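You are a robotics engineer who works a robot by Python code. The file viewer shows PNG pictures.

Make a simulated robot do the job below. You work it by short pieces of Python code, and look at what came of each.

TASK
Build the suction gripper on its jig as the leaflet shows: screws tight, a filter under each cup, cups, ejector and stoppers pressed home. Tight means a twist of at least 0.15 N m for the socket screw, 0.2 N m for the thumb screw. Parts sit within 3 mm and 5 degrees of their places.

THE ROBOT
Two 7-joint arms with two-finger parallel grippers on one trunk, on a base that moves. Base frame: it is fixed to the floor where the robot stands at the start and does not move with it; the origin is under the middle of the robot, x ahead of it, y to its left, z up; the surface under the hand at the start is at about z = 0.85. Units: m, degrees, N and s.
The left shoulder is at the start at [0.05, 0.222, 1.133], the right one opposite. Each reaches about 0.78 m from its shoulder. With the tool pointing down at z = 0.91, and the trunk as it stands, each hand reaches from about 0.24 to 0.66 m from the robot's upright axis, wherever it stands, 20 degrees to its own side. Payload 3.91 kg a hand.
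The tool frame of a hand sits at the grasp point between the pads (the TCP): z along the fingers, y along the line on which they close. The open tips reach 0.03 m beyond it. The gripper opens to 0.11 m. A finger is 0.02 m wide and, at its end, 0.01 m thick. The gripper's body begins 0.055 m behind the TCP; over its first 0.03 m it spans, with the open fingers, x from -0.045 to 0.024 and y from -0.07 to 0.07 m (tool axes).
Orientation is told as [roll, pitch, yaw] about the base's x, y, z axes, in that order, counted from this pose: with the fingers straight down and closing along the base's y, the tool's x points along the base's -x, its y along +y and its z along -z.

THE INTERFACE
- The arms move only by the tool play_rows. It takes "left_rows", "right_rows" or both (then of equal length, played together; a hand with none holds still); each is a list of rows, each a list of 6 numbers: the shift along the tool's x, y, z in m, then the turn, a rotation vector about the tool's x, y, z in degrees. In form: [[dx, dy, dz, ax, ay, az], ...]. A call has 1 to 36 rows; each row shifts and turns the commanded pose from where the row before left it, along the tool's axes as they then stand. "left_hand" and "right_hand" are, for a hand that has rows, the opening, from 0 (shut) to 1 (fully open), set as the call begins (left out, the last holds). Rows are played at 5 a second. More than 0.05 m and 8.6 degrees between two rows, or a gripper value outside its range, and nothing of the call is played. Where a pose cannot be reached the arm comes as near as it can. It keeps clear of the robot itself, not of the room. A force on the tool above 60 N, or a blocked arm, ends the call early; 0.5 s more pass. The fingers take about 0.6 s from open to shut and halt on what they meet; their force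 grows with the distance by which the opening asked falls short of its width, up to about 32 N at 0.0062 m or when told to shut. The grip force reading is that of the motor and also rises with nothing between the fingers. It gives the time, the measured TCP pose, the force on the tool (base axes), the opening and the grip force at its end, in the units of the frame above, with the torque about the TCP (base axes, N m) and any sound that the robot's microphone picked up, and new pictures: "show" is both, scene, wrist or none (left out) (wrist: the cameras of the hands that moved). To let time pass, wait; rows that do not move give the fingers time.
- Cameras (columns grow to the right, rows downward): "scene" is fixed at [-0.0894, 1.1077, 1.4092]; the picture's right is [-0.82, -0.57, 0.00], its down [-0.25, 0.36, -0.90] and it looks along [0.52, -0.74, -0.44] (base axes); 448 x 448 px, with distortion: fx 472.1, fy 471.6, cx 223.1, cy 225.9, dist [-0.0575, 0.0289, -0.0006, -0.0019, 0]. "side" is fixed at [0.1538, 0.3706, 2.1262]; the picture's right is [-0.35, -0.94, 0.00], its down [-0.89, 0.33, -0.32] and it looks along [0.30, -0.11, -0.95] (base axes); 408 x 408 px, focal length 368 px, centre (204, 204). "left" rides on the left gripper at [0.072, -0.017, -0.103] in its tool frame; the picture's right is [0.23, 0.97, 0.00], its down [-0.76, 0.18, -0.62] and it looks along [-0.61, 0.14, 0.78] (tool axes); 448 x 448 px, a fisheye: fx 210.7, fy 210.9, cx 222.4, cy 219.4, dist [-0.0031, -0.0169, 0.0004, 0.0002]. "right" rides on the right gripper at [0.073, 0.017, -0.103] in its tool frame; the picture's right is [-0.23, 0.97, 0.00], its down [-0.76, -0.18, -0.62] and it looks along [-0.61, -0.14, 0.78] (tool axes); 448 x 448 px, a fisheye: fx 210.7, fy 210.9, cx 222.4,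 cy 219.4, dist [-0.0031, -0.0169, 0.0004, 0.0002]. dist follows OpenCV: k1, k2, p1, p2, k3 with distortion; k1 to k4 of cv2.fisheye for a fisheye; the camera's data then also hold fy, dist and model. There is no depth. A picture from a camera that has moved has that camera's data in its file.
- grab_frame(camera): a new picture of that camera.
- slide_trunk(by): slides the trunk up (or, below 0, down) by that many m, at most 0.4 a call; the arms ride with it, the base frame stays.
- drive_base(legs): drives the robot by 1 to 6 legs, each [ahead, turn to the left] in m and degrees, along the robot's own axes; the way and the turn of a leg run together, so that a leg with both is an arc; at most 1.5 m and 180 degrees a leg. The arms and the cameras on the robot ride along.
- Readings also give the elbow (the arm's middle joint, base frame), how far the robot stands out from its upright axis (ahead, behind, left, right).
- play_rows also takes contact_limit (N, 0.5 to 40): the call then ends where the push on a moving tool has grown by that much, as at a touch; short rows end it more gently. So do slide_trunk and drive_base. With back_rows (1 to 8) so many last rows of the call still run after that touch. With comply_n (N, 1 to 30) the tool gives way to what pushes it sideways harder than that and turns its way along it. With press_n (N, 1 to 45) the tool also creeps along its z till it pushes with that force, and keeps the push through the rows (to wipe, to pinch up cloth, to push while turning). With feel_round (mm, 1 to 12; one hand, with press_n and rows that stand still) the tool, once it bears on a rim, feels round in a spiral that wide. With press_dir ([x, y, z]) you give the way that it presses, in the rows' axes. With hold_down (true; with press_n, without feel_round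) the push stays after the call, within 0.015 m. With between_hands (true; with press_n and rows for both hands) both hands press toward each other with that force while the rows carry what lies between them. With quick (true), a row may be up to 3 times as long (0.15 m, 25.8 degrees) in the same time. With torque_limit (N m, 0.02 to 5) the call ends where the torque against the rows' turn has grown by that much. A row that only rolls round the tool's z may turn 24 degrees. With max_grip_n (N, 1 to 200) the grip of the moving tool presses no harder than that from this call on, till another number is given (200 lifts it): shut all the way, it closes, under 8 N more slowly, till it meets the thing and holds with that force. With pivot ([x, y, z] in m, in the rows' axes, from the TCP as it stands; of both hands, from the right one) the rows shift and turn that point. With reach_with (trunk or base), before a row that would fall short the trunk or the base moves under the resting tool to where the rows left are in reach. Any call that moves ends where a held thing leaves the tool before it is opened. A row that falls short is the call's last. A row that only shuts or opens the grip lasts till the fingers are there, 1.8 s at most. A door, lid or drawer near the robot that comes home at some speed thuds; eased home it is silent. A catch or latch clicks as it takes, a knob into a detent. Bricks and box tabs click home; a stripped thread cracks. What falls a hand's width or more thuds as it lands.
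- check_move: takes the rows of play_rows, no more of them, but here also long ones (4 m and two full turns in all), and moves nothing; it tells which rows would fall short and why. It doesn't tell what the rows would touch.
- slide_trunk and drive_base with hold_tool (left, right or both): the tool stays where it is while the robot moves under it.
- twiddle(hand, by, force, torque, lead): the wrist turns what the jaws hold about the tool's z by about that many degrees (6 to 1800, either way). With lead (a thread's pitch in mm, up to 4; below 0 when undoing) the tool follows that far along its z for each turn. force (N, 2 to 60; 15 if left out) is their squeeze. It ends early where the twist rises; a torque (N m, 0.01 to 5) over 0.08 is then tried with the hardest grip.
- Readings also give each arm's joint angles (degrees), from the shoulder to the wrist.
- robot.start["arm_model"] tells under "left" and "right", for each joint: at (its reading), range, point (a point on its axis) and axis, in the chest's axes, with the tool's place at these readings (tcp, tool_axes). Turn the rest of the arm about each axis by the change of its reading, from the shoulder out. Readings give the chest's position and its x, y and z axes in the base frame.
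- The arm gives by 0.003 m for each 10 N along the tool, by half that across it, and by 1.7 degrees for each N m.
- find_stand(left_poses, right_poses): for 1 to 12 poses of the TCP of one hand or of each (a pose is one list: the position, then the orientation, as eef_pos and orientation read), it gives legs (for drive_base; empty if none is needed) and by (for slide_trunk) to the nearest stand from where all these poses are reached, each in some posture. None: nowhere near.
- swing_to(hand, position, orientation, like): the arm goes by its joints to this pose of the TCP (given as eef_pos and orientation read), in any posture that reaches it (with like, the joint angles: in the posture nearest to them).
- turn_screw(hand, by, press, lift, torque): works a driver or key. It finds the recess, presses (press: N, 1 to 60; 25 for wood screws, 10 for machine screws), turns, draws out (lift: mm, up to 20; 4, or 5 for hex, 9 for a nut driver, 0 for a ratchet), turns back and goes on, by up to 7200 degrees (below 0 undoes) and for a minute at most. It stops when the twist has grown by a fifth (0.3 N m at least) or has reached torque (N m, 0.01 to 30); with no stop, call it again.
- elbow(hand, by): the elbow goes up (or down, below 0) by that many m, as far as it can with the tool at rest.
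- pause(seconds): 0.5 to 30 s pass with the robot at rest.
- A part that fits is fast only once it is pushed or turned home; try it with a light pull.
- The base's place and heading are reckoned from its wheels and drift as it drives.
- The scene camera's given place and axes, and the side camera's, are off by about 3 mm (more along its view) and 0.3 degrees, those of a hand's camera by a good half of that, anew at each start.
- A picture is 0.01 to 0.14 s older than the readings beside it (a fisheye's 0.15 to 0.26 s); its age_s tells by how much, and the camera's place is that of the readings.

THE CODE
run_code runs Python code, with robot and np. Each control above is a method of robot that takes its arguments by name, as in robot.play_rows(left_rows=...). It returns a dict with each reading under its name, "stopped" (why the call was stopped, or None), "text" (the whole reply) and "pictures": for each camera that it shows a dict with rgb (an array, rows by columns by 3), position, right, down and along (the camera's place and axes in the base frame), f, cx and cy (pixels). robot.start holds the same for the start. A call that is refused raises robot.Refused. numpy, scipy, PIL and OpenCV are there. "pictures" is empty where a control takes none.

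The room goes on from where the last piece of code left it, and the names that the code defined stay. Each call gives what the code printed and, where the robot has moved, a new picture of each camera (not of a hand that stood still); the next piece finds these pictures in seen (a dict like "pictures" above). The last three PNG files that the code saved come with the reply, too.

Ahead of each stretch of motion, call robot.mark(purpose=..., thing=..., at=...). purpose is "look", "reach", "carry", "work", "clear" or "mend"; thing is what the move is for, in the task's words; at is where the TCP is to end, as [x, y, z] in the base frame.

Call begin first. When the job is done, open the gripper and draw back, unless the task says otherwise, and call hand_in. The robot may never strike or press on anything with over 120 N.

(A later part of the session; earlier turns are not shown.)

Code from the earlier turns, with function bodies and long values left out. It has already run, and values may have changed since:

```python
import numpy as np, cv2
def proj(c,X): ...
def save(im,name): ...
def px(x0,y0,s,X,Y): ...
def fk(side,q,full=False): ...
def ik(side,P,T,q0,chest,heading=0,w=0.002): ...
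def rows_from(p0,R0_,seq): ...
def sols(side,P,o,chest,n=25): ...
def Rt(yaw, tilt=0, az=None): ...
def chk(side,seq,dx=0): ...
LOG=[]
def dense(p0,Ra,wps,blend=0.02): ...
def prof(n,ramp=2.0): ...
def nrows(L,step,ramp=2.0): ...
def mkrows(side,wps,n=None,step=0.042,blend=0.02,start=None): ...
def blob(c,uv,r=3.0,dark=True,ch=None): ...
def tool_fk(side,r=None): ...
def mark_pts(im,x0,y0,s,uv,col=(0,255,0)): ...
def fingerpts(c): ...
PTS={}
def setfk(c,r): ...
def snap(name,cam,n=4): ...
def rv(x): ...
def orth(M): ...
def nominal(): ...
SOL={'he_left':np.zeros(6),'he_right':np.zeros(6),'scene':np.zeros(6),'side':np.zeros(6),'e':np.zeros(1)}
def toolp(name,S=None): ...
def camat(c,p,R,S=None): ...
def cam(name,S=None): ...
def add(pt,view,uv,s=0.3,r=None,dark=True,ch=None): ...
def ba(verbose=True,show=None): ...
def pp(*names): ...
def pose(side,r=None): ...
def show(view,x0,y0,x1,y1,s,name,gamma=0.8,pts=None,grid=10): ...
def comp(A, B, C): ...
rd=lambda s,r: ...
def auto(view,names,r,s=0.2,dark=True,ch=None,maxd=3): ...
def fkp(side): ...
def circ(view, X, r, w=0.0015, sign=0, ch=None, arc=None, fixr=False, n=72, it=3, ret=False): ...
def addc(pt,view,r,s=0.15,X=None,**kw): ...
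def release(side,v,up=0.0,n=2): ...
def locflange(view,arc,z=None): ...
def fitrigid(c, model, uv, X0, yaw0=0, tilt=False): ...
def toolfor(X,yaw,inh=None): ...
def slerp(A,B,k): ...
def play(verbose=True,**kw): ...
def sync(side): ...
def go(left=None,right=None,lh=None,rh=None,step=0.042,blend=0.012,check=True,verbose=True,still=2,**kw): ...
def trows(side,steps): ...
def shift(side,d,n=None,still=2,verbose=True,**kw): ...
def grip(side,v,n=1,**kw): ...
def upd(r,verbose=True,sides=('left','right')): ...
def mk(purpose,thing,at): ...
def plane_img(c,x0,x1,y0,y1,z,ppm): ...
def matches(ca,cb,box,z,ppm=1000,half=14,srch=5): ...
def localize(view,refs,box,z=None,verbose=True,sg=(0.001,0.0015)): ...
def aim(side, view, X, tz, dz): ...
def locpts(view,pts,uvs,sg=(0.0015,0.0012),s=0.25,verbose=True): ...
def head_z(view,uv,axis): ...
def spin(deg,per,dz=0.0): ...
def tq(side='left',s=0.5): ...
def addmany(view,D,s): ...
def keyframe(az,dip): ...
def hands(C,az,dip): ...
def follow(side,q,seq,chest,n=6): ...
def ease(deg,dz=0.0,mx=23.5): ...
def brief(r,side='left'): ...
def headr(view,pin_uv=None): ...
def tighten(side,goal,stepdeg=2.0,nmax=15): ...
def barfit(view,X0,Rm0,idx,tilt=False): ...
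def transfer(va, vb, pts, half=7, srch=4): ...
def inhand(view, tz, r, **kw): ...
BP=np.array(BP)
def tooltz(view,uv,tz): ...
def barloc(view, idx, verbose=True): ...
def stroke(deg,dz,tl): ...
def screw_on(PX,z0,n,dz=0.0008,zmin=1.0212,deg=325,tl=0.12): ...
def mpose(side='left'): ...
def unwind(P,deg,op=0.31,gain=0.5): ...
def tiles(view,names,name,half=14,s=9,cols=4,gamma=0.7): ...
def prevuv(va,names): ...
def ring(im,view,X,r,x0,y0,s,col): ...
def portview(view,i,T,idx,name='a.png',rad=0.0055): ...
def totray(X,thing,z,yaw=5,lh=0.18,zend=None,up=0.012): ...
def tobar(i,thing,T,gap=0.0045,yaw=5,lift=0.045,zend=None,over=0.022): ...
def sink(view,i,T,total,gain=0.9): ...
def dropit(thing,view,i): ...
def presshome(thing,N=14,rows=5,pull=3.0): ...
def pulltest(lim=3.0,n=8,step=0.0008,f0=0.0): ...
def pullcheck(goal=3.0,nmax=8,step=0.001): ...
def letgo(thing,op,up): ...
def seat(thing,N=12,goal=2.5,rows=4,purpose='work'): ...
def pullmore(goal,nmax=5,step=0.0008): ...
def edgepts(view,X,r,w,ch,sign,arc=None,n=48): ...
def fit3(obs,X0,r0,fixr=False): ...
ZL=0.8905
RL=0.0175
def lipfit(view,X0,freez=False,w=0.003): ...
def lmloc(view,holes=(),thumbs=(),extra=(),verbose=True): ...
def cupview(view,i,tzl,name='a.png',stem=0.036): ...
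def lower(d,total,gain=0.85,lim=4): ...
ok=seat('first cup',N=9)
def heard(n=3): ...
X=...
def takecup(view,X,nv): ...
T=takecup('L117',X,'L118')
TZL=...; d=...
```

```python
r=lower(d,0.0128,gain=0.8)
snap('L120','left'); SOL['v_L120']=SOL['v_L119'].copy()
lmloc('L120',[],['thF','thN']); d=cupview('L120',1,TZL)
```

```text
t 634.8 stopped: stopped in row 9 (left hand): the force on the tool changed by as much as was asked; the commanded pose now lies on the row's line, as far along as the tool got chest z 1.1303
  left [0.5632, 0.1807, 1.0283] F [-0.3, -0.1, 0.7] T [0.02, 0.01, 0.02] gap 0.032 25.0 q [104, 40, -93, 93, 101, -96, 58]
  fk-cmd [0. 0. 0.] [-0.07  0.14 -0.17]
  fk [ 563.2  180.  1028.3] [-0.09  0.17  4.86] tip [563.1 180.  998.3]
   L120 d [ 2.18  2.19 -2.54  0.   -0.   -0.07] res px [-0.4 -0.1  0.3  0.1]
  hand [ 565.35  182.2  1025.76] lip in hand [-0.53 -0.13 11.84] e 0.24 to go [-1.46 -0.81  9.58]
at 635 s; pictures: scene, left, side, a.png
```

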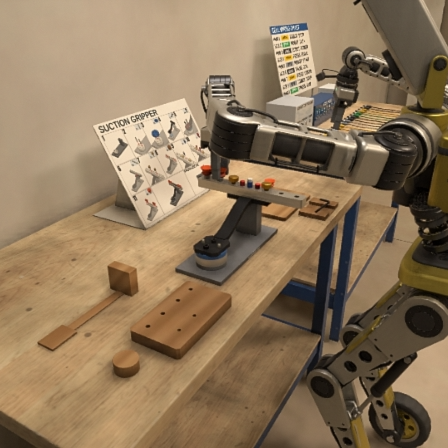

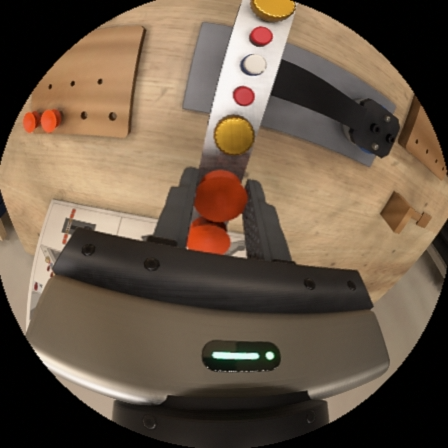

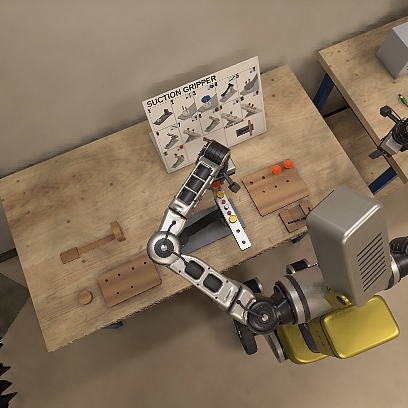

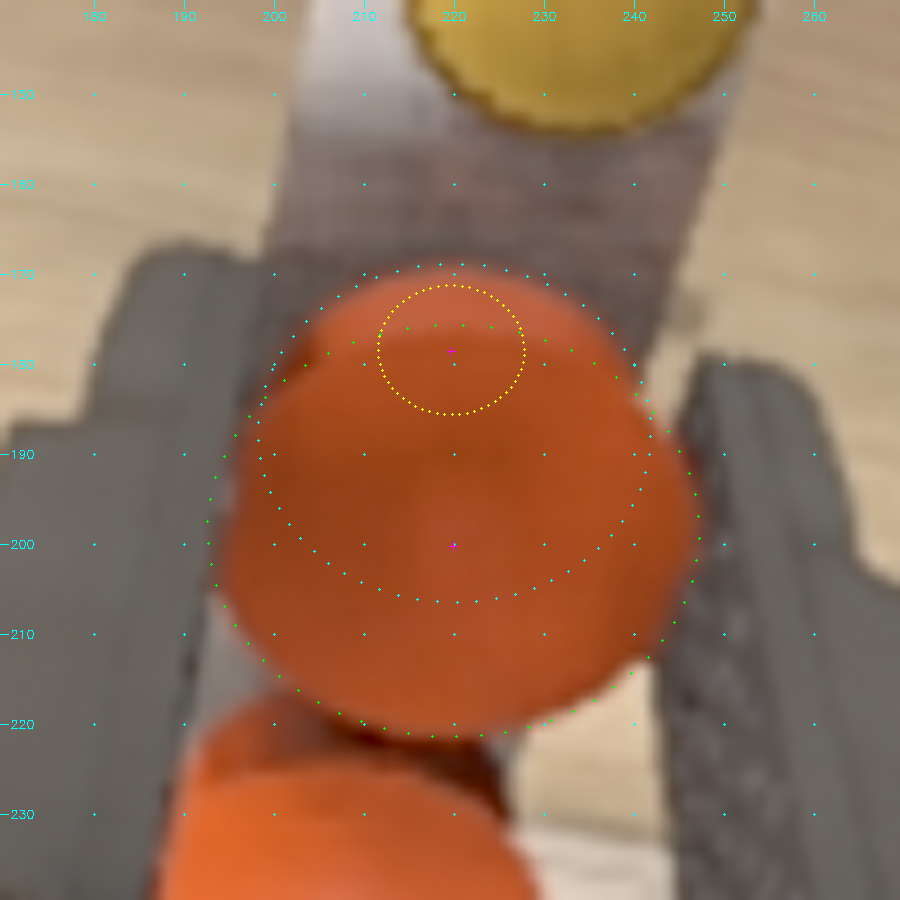

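```python
n0=len(LOG); ok=seat('second cup',N=10,rows=5); print(ok,heard(len(LOG)-n0))
```

```text
press [-1.5, -0.5, 10.4] [-1.61, -0.78, 6.93] z 1027.4 ['heard: snap'] None
   up 3.2 F [-2.13, -0.75, 5.23] dz -0.1 [] None
   up 2.1 F [1.15, -1.48, 1.23] dz -0.1 [] None
   up 1.0 F [-0.31, -3.61, -2.19] dz -0.1 [] None
True ['heard: snap']
at 638 s; pictures: scene, side
```

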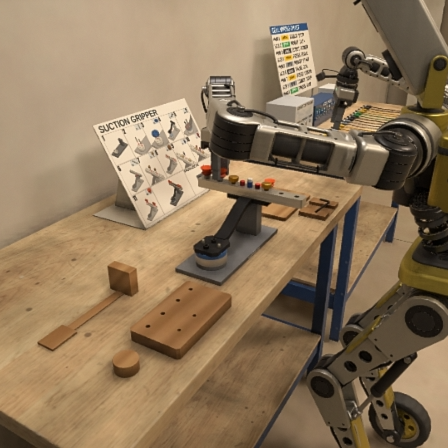

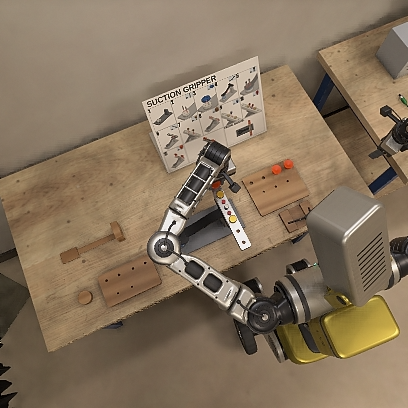

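```python
letgo('second cup',0.45,0.035); print(heard())
r=totray(PTS['c4']-[0.001,0.0,0],'third cup',0.932,yaw=-80,zend=0.902,up=0.018,lh=0.45); print(r['left_elbow'])
snap('L121','left'); X,e=lipfit('L121',np.r_[PTS['c4'][:2],ZL]); print(X*1000,e)
im=show('L121',160,130,290,260,7,None,0.7,pts=['c4','c3','st1h','ejh']); ring(im,'L121',X,0.0175,160,130,7,(0,255,0)); save(im,'a.png')
snap('scene15','scene'); show('scene15',190,90,330,220,7,'b.png',pts=[np.array(r['left_elbow'])])
```

```text
[]
t 643.9 stopped: None chest z 1.1286
  left [0.5829, -0.1211, 0.9333] F [-0.3, 0.2, 0.2] T [0.02, 0.01, 0.03] gap 0.0493 0.1 q [91, -16, -93, 44, 94, -88, -20]
  fk-cmd [-1.4 -1.3  2.1] [-0.52  0.03 -0.07]
  fk [ 582.2 -120.8  934.1] [ -0.12  -0.51 -80.07] tip [ 582.2 -121.1  904.1]
[0.4229, 0.1191, 1.1336]
[ 584.91236105 -118.82834539  890.4999736 ] 0.07777288342966301
at 644 s; pictures: scene, left, side, a.png, b.png
```

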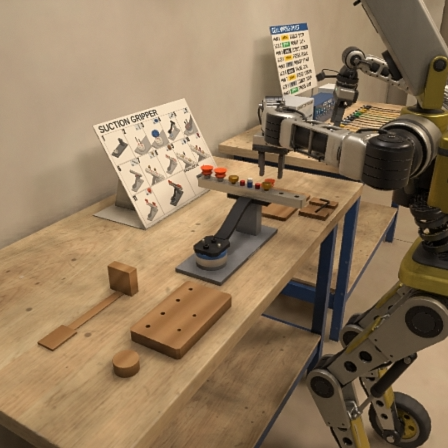

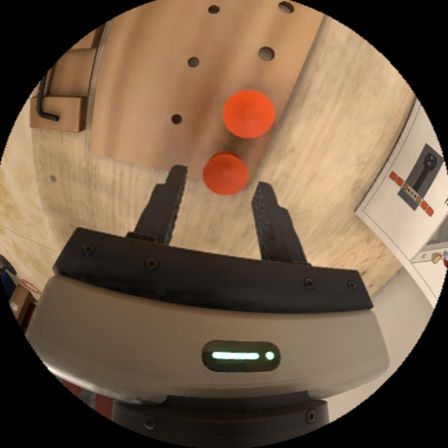

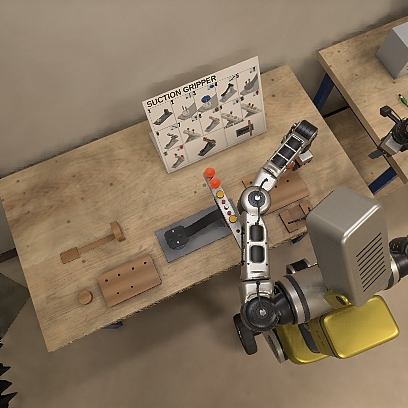

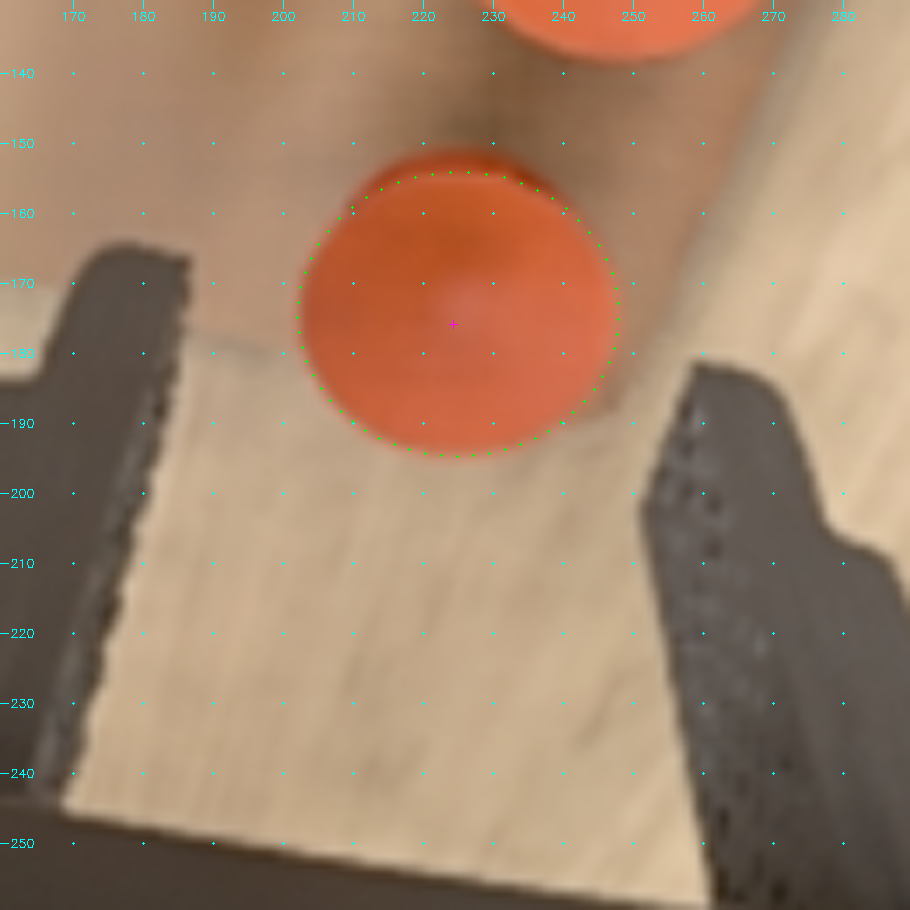

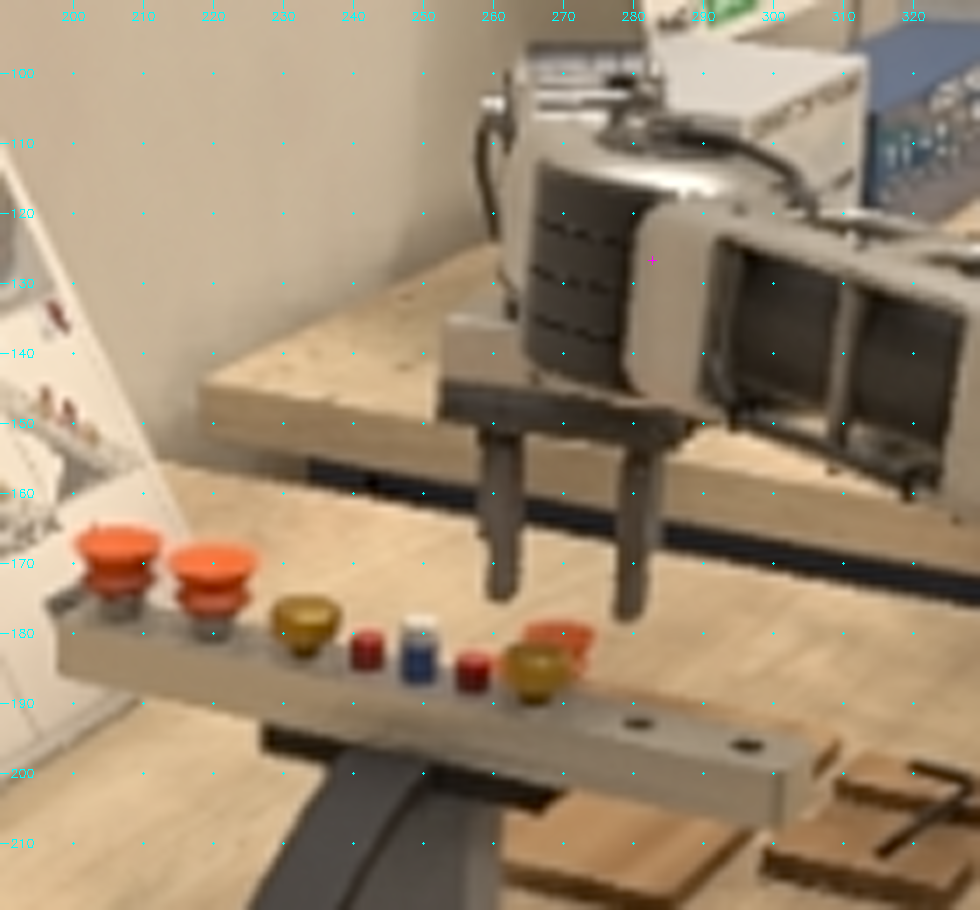

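```python
T=takecup('L121',X,'L122')
if T is not None:
    TZL=T[2]; TC=T+[0,0,0.036]
    r=tobar(8,'third cup',TC,yaw=-150,gap=0.004,lift=0.06,zend=1.027,over=0.03)
    snap('L123','left'); lmloc('L123',[7],['thN']); d=cupview('L123',8,TZL)
```

```text
[  2.73455      2.09004807 -32.11988442]
t 645.9 stopped: None chest z 1.1286
  left [0.5846, -0.1194, 0.9004] F [0.5, 0.1, -0.4] T [0.0, 0.01, -0.02] gap 0.0493 0.1 q [87, -17, -95, 43, 91, -85, -21]
  fk-cmd [-1.5 -1.1 -0.6] [-0.28  0.16 -0.08]
  fk [ 583.4 -119.7  900.6] [ -0.24  -0.4  -80.1 ] tip [ 583.3 -119.9  870.6]
t 647.1 stopped: None chest z 1.1286
  left [0.5847, -0.1194, 0.9003] F [0.4, -1.0, -0.1] T [-0.03, 0.0, 0.0] gap 0.0325 25.1 q [87, -17, -95, 43, 91, -85, -21]
  fk-cmd [-0.6 -0.4 -0.2] [-0.19  0.11 -0.05]
  fk [ 583.4 -119.7  900.6] [ -0.24  -0.4  -80.1 ] tip [ 583.3 -119.9  870.6]
   elbow [0.4223, 0.1176, 1.1108]
   in hand [8.57581855e-01 1.96710308e-03 9.92420353e+00] 0.12186230594822371
t 650.6 stopped: None chest z 1.13
  left [0.3579, 0.1612, 1.0343] F [1.6, -0.7, 0.3] T [0.0, 0.02, 0.01] gap 0.0325 24.8 q [97, 51, -72, 139, 111, -102, -59]
  fk-cmd [ 2.3 -1.  -3.1] [ 0.27 -0.01 -0.12]
  fk [ 357.   162.1 1034.3] [-2.3000e-01  1.5000e-01 -1.5012e+02] tip [ 357.   162.2 1004.3]
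   L123 d [ 0.09 -0.04  1.92 -0.01  0.    0.01] res px [ 0.1  0.5 -0.  -0.3]
  hand [ 357.08  162.02 1036.21] lip in hand [0.96 0.12 9.93] e 0.20 to go [-2.54  0.87 -2.79]
at 651 s; pictures: scene, left, side, a.png
```

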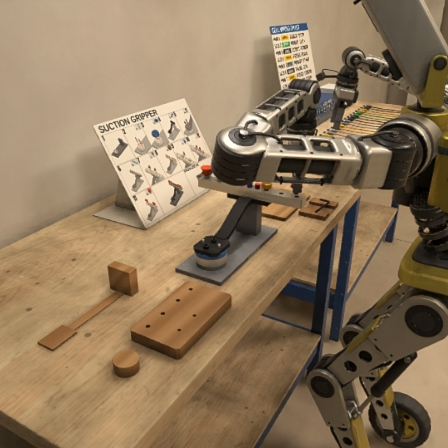

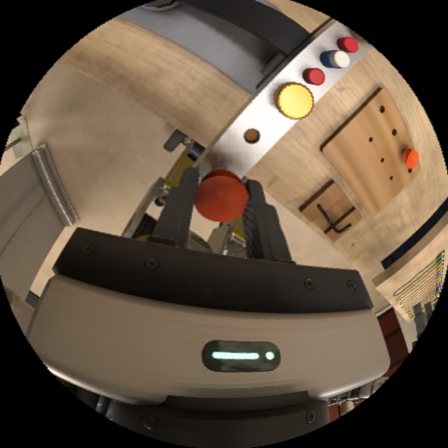

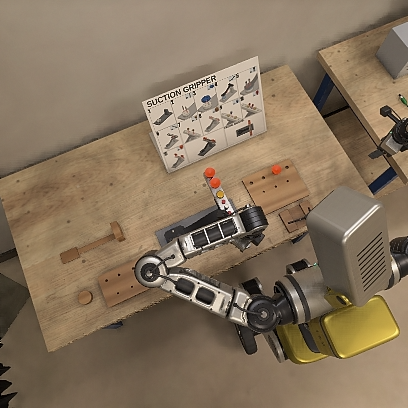

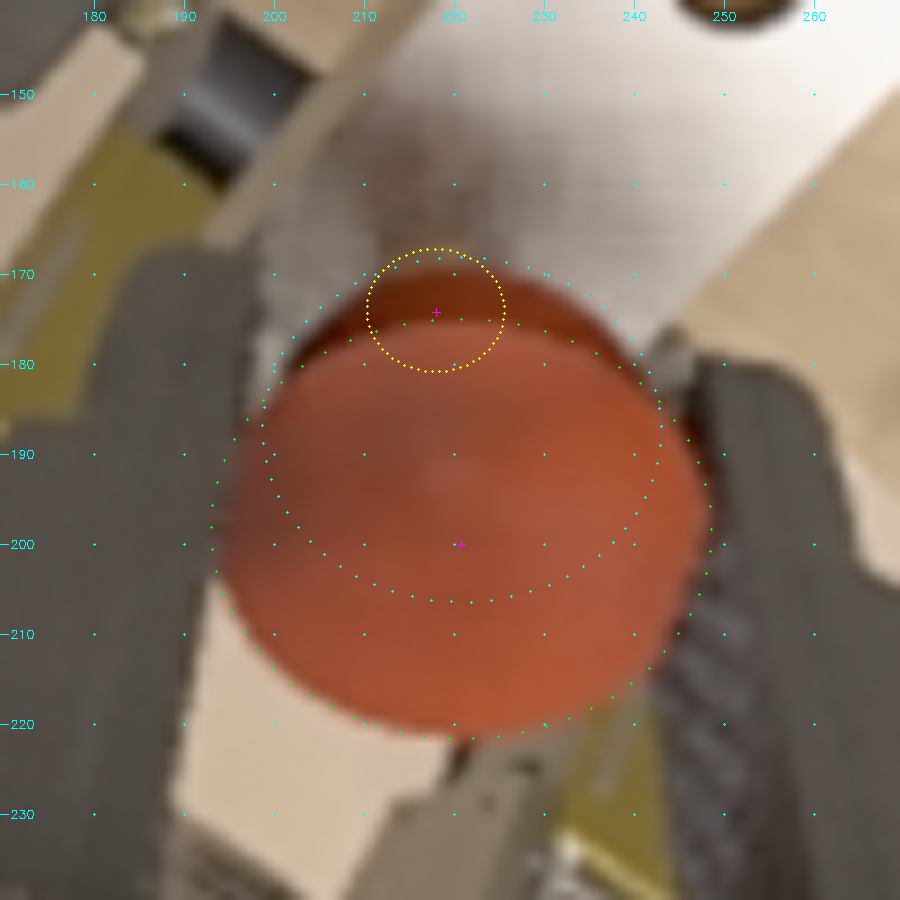

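```python
r=shift('left',[d[0]*0.75,d[1]*0.75,-0.0005],n=2,still=2,contact_limit=4,verbose=False)
snap('L124','left'); SOL['v_L124']=SOL['v_L123'].copy(); lmloc('L124',[7],['thN']); d=cupview('L124',8,TZL)
if np.hypot(*d[:2])<0.0016:
    r=lower(d,-d[2]+0.0078,gain=0.8)
    snap('L125','left'); SOL['v_L125']=SOL['v_L124'].copy(); lmloc('L125',[7],['thN']); d=cupview('L125',8,TZL)
```

```text
L124 d [ 0.65 -0.3   1.75 -0.01  0.    0.01] res px [ 0.1  0.2 -0.  -0.2]
  hand [ 356.59  163.35 1036.87] lip in hand [0.98 0.17 9.93] e 0.20 to go [-2.09 -0.44 -3.45]
at 652 s; pictures: scene, side, a.png
```

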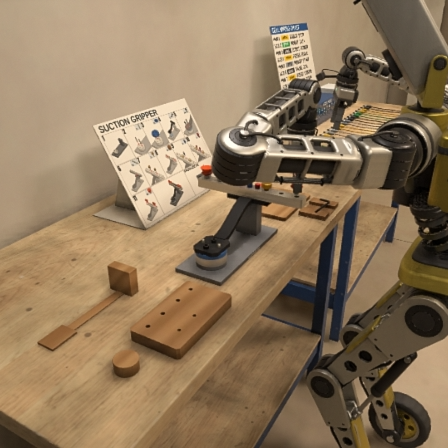

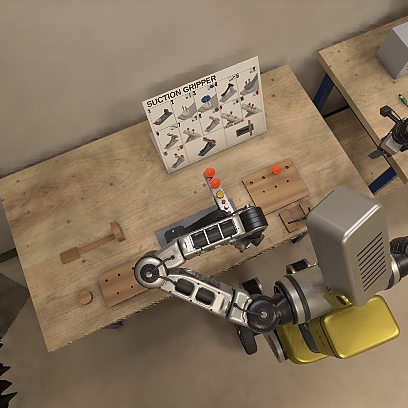

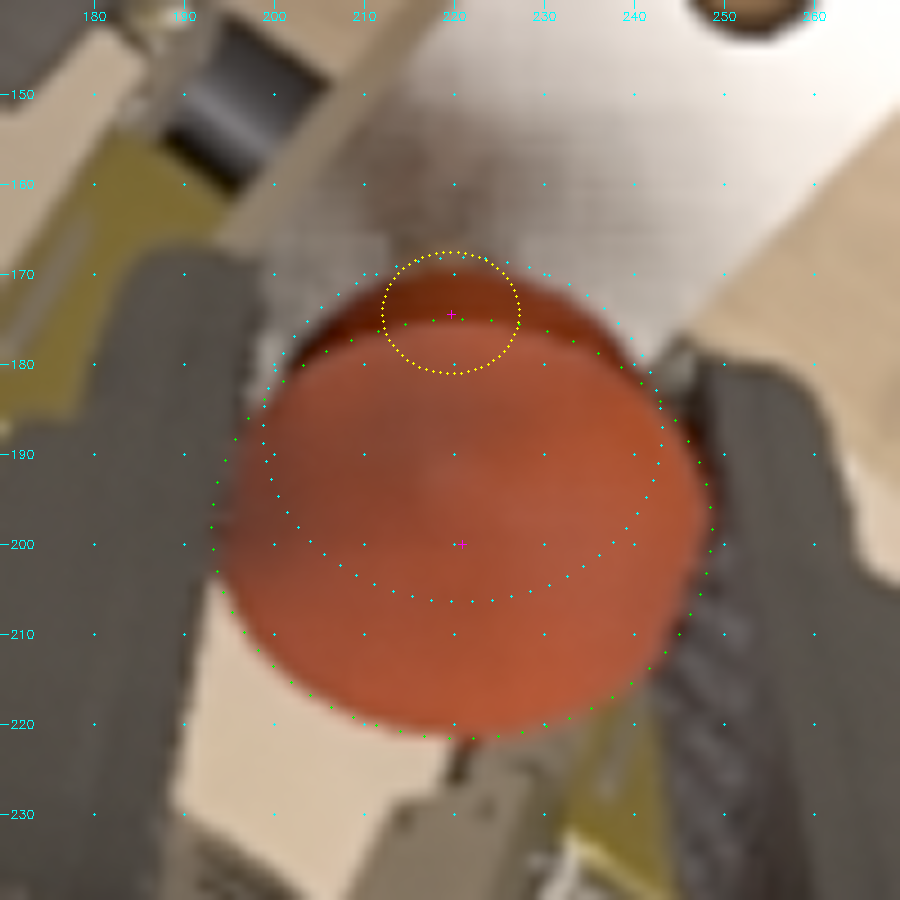

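```python
r=lower(d,-d[2]+0.0075,gain=0.85)
snap('L125','left'); SOL['v_L125']=SOL['v_L124'].copy(); lmloc('L125',[7],['thN']); d=cupview('L125',8,TZL)
```

```text
t 653.4 stopped: None chest z 1.1305
  left [0.353, 0.1639, 1.0257] F [1.3, -1.7, 3.4] T [-0.08, -0.03, -0.04] gap 0.0325 25.0 q [97, 52, -74, 141, 109, -100, -59]
  fk-cmd [-0.   0.8  1.5] [-0.03 -0.12 -0.  ]
  fk [ 353.5  163.8 1025.6] [-3.0000e-02  1.6000e-01 -1.5002e+02] tip [353.5 163.9 995.6]
   L125 d [ 0.72 -0.1   2.2  -0.01  0.    0.01] res px [ 0.1  0.4 -0.  -0.3]
  hand [ 354.18  163.71 1027.82] lip in hand [0.98 0.17 9.93] e 0.25 to go [ 0.23 -0.66  5.6 ]
at 653 s; pictures: scene, left, side, a.png
```

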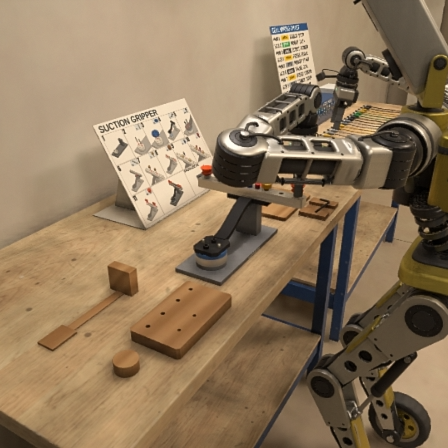

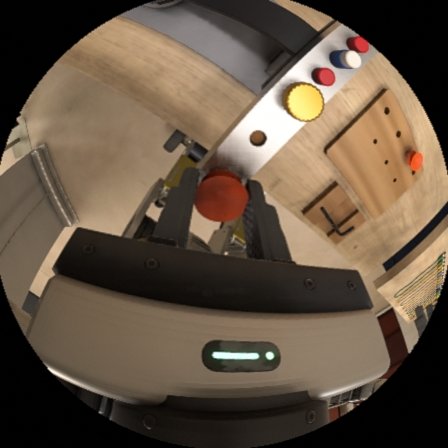

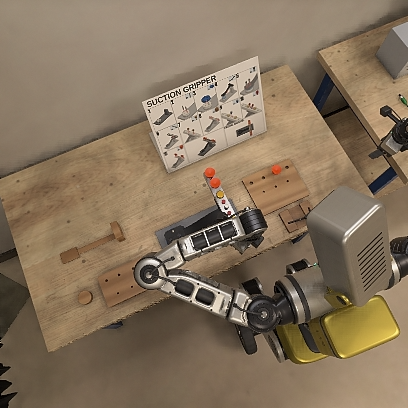

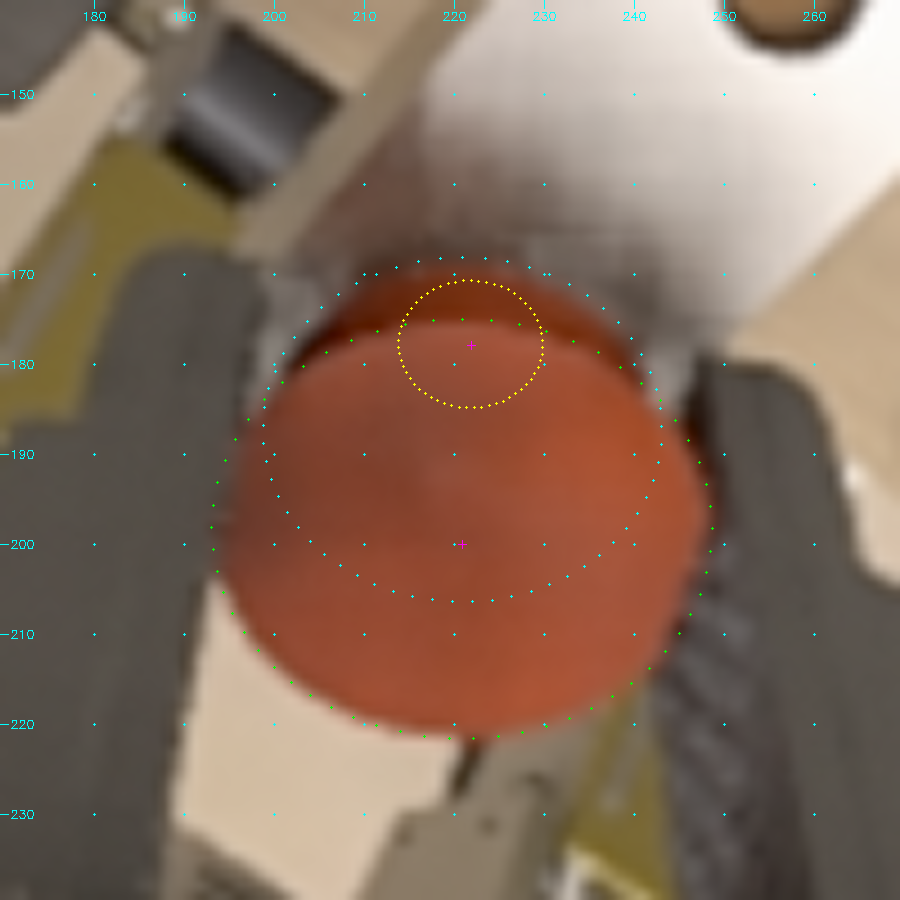

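```python
n0=len(LOG); ok=seat('third cup',N=10,rows=5); h=heard(len(LOG)-n0); print(ok,h)
if ok and any('snap' in l for l in h):
    letgo('third cup',0.45,0.04); print(heard())
    r=totray(PTS['c3'],'fourth cup',0.932,yaw=5,zend=0.902,up=0.018,lh=0.45); print(r['left_elbow'])
    snap('L126','left'); X,e=lipfit('L126',np.r_[PTS['c3'][:2],ZL]); print(X*1000,e)
    im=show('L126',160,130,290,260,7,None,0.7,pts=['c3','st1h','ejh']); ring(im,'L126',X,0.0175,160,130,7,(0,255,0)); save(im,'a.png')
```

```text
press [3.9, -0.2, 11.3] [3.53, -1.45, 7.43] z 1025.0 ['heard: snap'] None
   up 3.5 F [5.25, -3.4, 0.15] dz 0.1 [] None
   up 0.7 F [3.91, -5.45, -3.03] dz 0.1 [] None
True ['heard: snap']
[]
t 663.9 stopped: None chest z 1.1318
  left [0.5812, -0.0697, 0.9306] F [0.6, 0.5, -0.3] T [0.0, 0.01, -0.03] gap 0.0492 0.0 q [95, -5, -101, 60, 100, -83, 68]
  fk-cmd [-0.5  0.2 -0.3] [-0.26  0.3  -0.23]
  fk [580.  -69.9 931.7] [-0.24  0.32  4.77] tip [579.9 -70.1 901.7]
[0.4391, 0.1775, 1.1525]
[580.57252866 -69.38813998 890.49996414] 0.12230368978485492
at 664 s; pictures: scene, left, side, a.png
```

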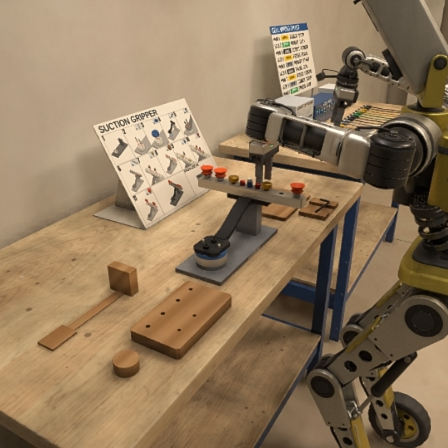

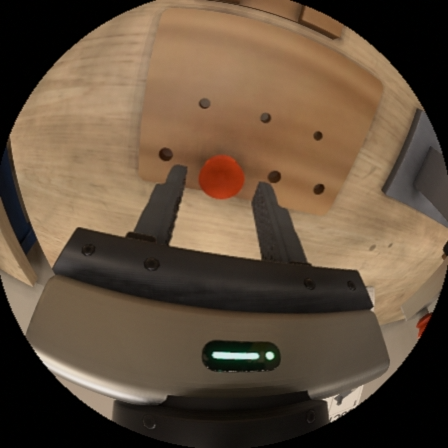

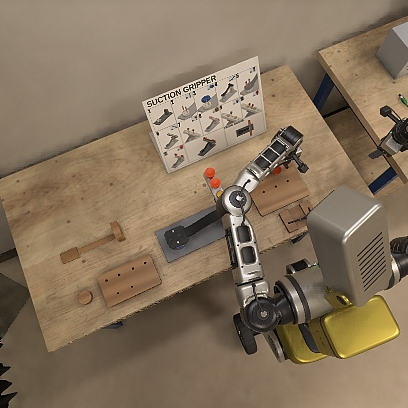

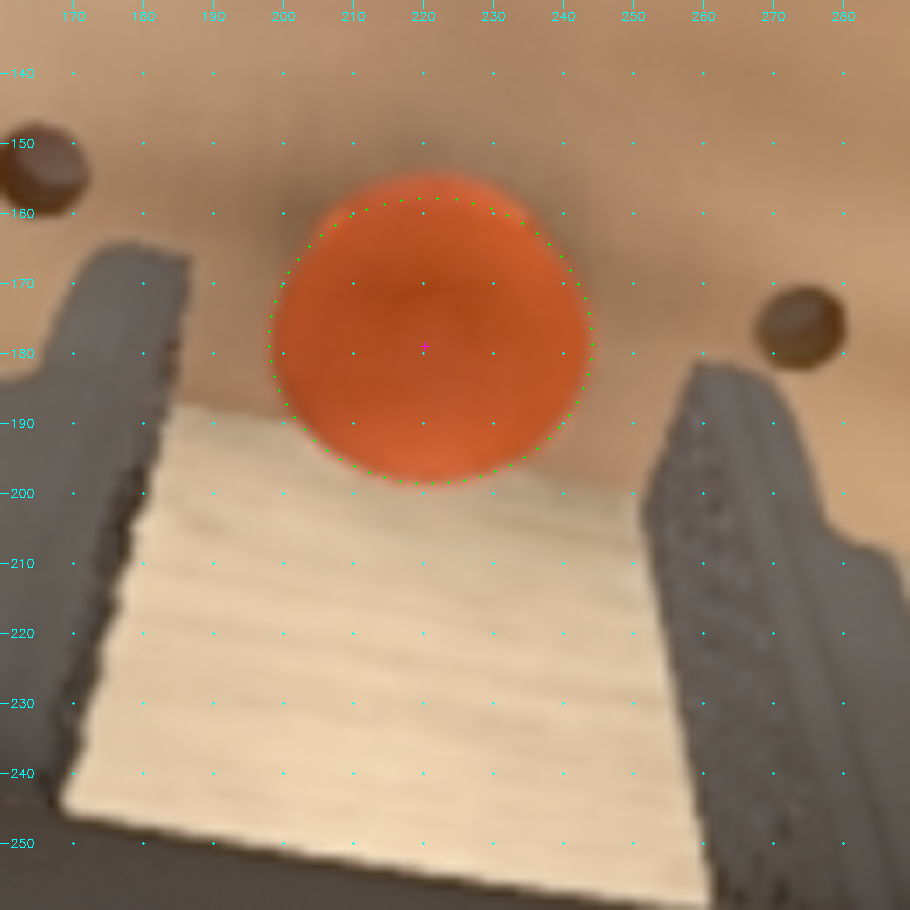

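```python
T=takecup('L126',X,'L127')
def cuploc(view,i):
    X0=BP[i]+[0,0,0.0287]
    for it in range(2):
        c=cam(view); X,r_,e=circ(c,X0,RL,w=0.004 if it==0 else 0.0015,ch=[1,-0.3,-0.7],sign=-1); u=proj(c,X)[0]
        p,R=locpts(view,[X0],[u],verbose=it==1)
    print('   lip r %.2f e %.2f'%(r_*1000,e)); return p,R
if T is not None:
    TZL=T[2]; TC=T+[0,0,0.036]
    r=tobar(7,'fourth cup',TC,yaw=5,gap=0.005,lift=0.06,zend=1.027,over=0.03)
    snap('L128','left'); cuploc('L128',8); d=cupview('L128',7,TZL)
```

```text
[  0.61732939   0.58433362 -29.69150405]
t 665.8 stopped: None chest z 1.1262
  left [0.5794, -0.072, 0.9005] F [-0.6, 0.0, -0.3] T [0.02, -0.03, -0.02] gap 0.0492 0.1 q [94, -6, -104, 60, 101, -79, 68]
  fk-cmd [-0.8 -0.8 -1. ] [-0.15  0.11 -0.28]
  fk [580.  -70.3 901.1] [-0.21  0.22  4.65] tip [579.9 -70.4 871.1]
t 666.9 stopped: None chest z 1.1262
  left [0.5797, -0.0715, 0.9009] F [0.8, -0.2, 0.6] T [0.0, 0.03, -0.03] gap 0.0326 25.3 q [94, -6, -104, 60, 101, -79, 69]
  fk-cmd [-0.8 -0.4 -0.5] [-0.1   0.1   0.21]
  fk [579.4 -70.4 901. ] [-0.2   0.24  5.05] tip [579.3 -70.5 871. ]
   elbow [0.4374, 0.1751, 1.1421]
   in hand [-0.64622178  0.19562008 10.44607732] 0.22531139232611838
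t 669.8 stopped: None chest z 1.1324
  left [0.3961, 0.1668, 1.039] F [-0.3, 0.2, -0.9] T [-0.04, 0.01, 0.0] gap 0.0326 25.5 q [114, 52, -94, 132, 112, -92, 84]
  fk-cmd [ 1.4  1.  -0.2] [-0.2   0.19  0.15]
  fk [ 396.1  167.6 1038.7] [-0.18  0.21  5.15] tip [ 396.   167.5 1008.7]
   L128 d [ 1.19 -1.03  0.09 -0.   -0.    0.  ] res px [-0.  0.]
   lip r 17.09 e 0.05
  hand [ 397.25  166.6  1038.78] lip in hand [-1.24  0.21 10.44] e 0.25 to go [-3.01  0.11 -4.83]
at 670 s; pictures: scene, left, side, a.png
```

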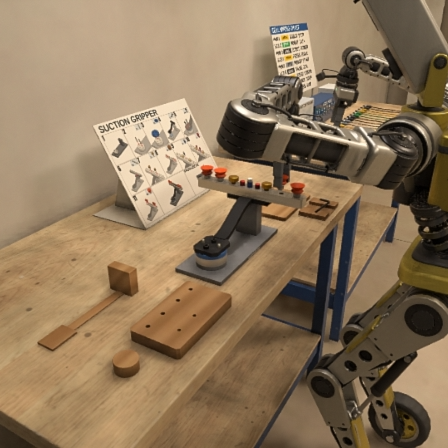

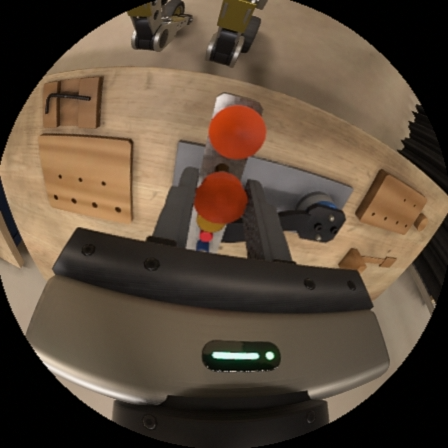

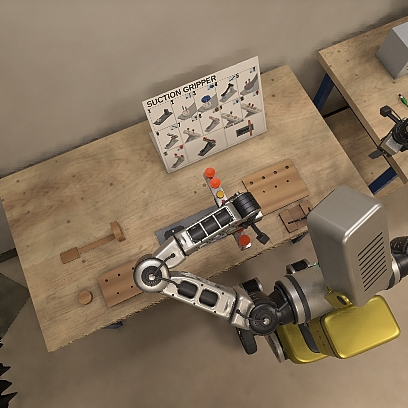

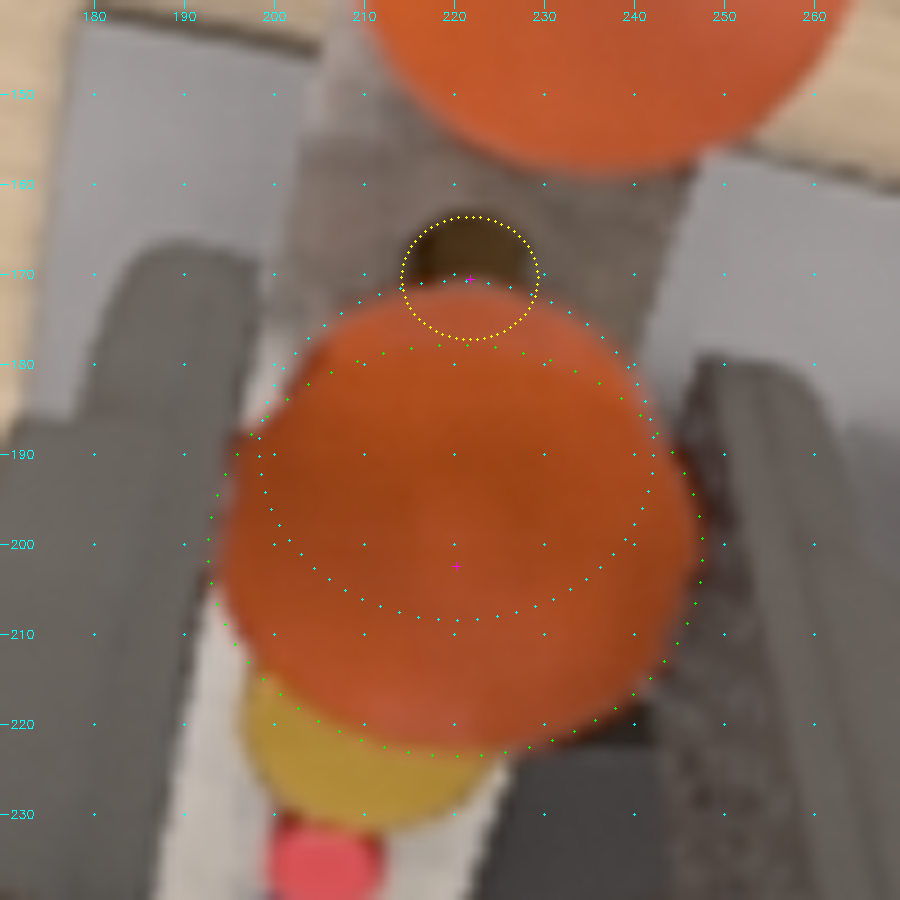

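```python
r=shift('left',[d[0]*0.85,d[1]*0.8,-0.003],n=3,still=2,contact_limit=4,verbose=False)
snap('L129','left'); SOL['v_L129']=SOL['v_L128'].copy(); cuploc('L129',8); d=cupview('L129',7,TZL,'b.png')
if np.hypot(*d[:2])<0.0022:
    r=lower(d,-d[2]+0.0075,gain=0.8)
    snap('L130','left'); SOL['v_L130']=SOL['v_L129'].copy(); cuploc('L130',8); d=cupview('L130',7,TZL)
```

```text
L129 d [ 1.53 -1.13  0.15 -0.   -0.    0.  ] res px [-0.  0.]
   lip r 17.21 e 0.07
  hand [ 393.58  166.68 1035.88] lip in hand [-0.98  0.19 10.44] e 0.24 to go [ 0.97  0.04 -1.93]
t 673.0 stopped: stopped in row 7 (left hand): the force on the tool changed by as much as was asked; the commanded pose now lies on the row's line, as far along as the tool got chest z 1.1324
  left [0.3909, 0.1671, 1.0306] F [1.2, -0.7, 0.7] T [0.01, -0.04, -0.01] gap 0.0326 25.3 q [113, 53, -94, 133, 110, -91, 85]
  fk-cmd [0. 0. 0.] [-0.18 -0.23  0.05]
  fk [ 392.4  166.8 1029.6] [-0.29 -0.08  5.09] tip [392.5 166.6 999.6]
   L130 d [ 1.25 -0.65  0.18 -0.   -0.    0.  ] res px [-0.  0.]
   lip r 17.22 e 0.08
  hand [ 393.65  166.13 1029.75] lip in hand [-0.94  0.15 10.45] e 0.24 to go [0.65 0.72 4.19]
at 673 s; pictures: scene, left, side, b.png, a.png
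```

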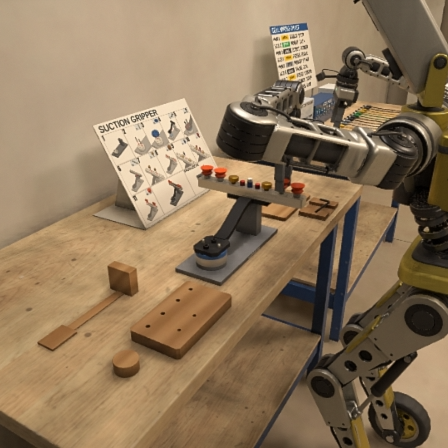

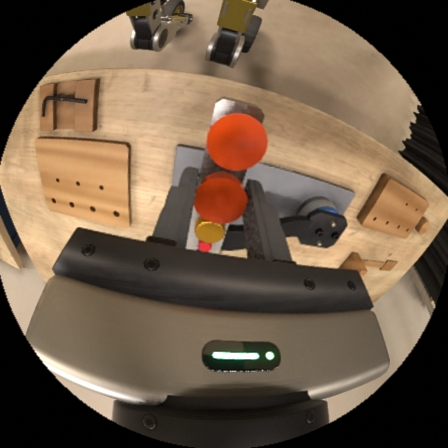

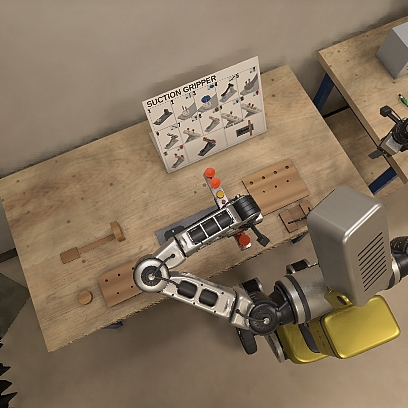

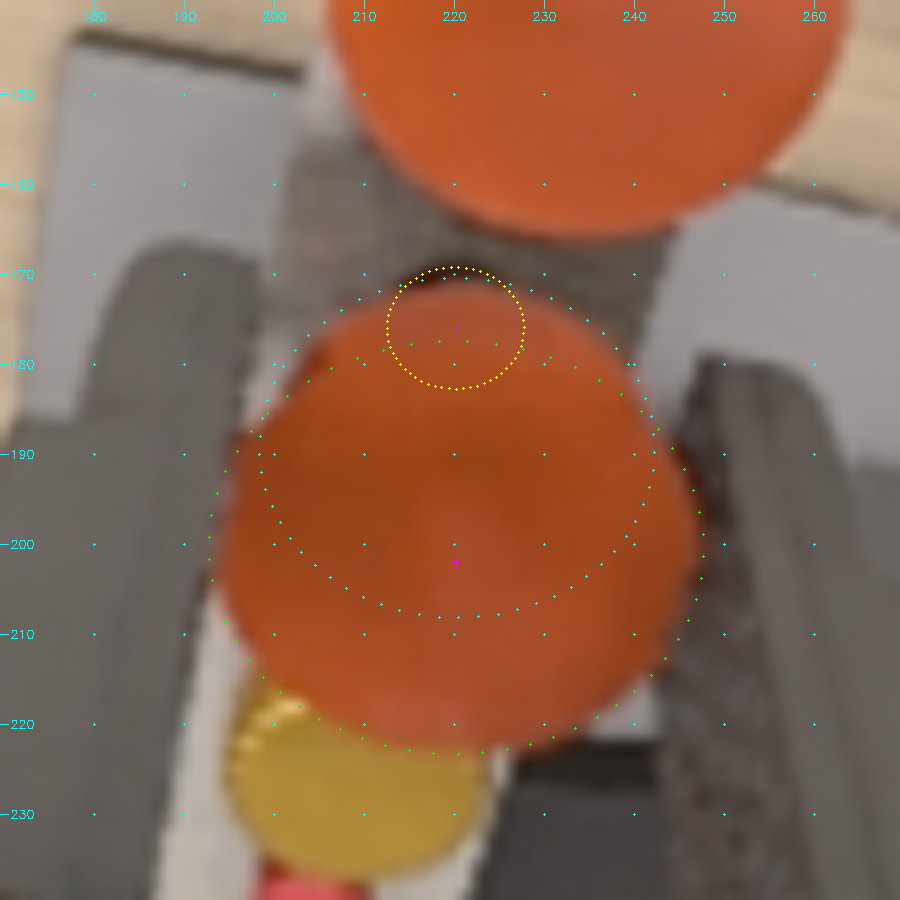

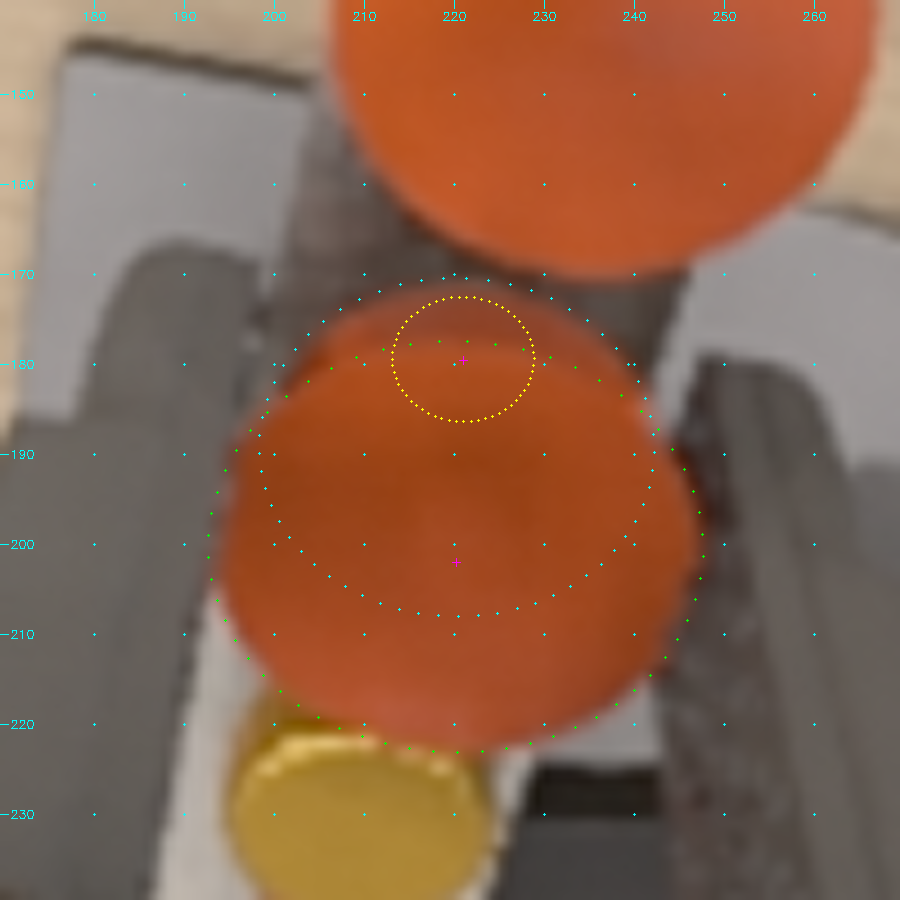

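```python
r=play(left_rows=trows('left',[[0.0004,0.0004,0.0003],[0.0003,0.0003,0],[0,0,-0.001],[0,0,-0.0012],[0,0,-0.0012],[0,0,-0.0012],[0,0,0]]),contact_limit=4)
snap('L131','left'); SOL['v_L131']=SOL['v_L130'].copy(); cuploc('L131',8); d=cupview('L131',7,TZL)
```

```text
t 674.5 stopped: stopped in row 5 (left hand): the force on the tool changed by as much as was asked; the commanded pose now lies on the row's line, as far along as the tool got chest z 1.1324
  left [0.3928, 0.167, 1.0295] F [-0.4, -0.1, 0.2] T [-0.01, 0.0, -0.01] gap 0.0326 25.6 q [113, 53, -94, 133, 110, -91, 85]
  fk-cmd [0. 0. 0.] [-0.09 -0.12  0.09]
  fk [ 393.3  167.6 1029.9] [-0.25 -0.05  5.15] tip [393.3 167.5 999.9]
   L131 d [ 0.92 -0.77  0.11 -0.   -0.    0.  ] res px [-0.  0.]
   lip r 17.25 e 0.09
  hand [ 394.19  166.81 1030.06] lip in hand [-1.01  0.12 10.45] e 0.20 to go [0.06 0.03 3.89]
at 674 s; pictures: scene, side, a.png
```

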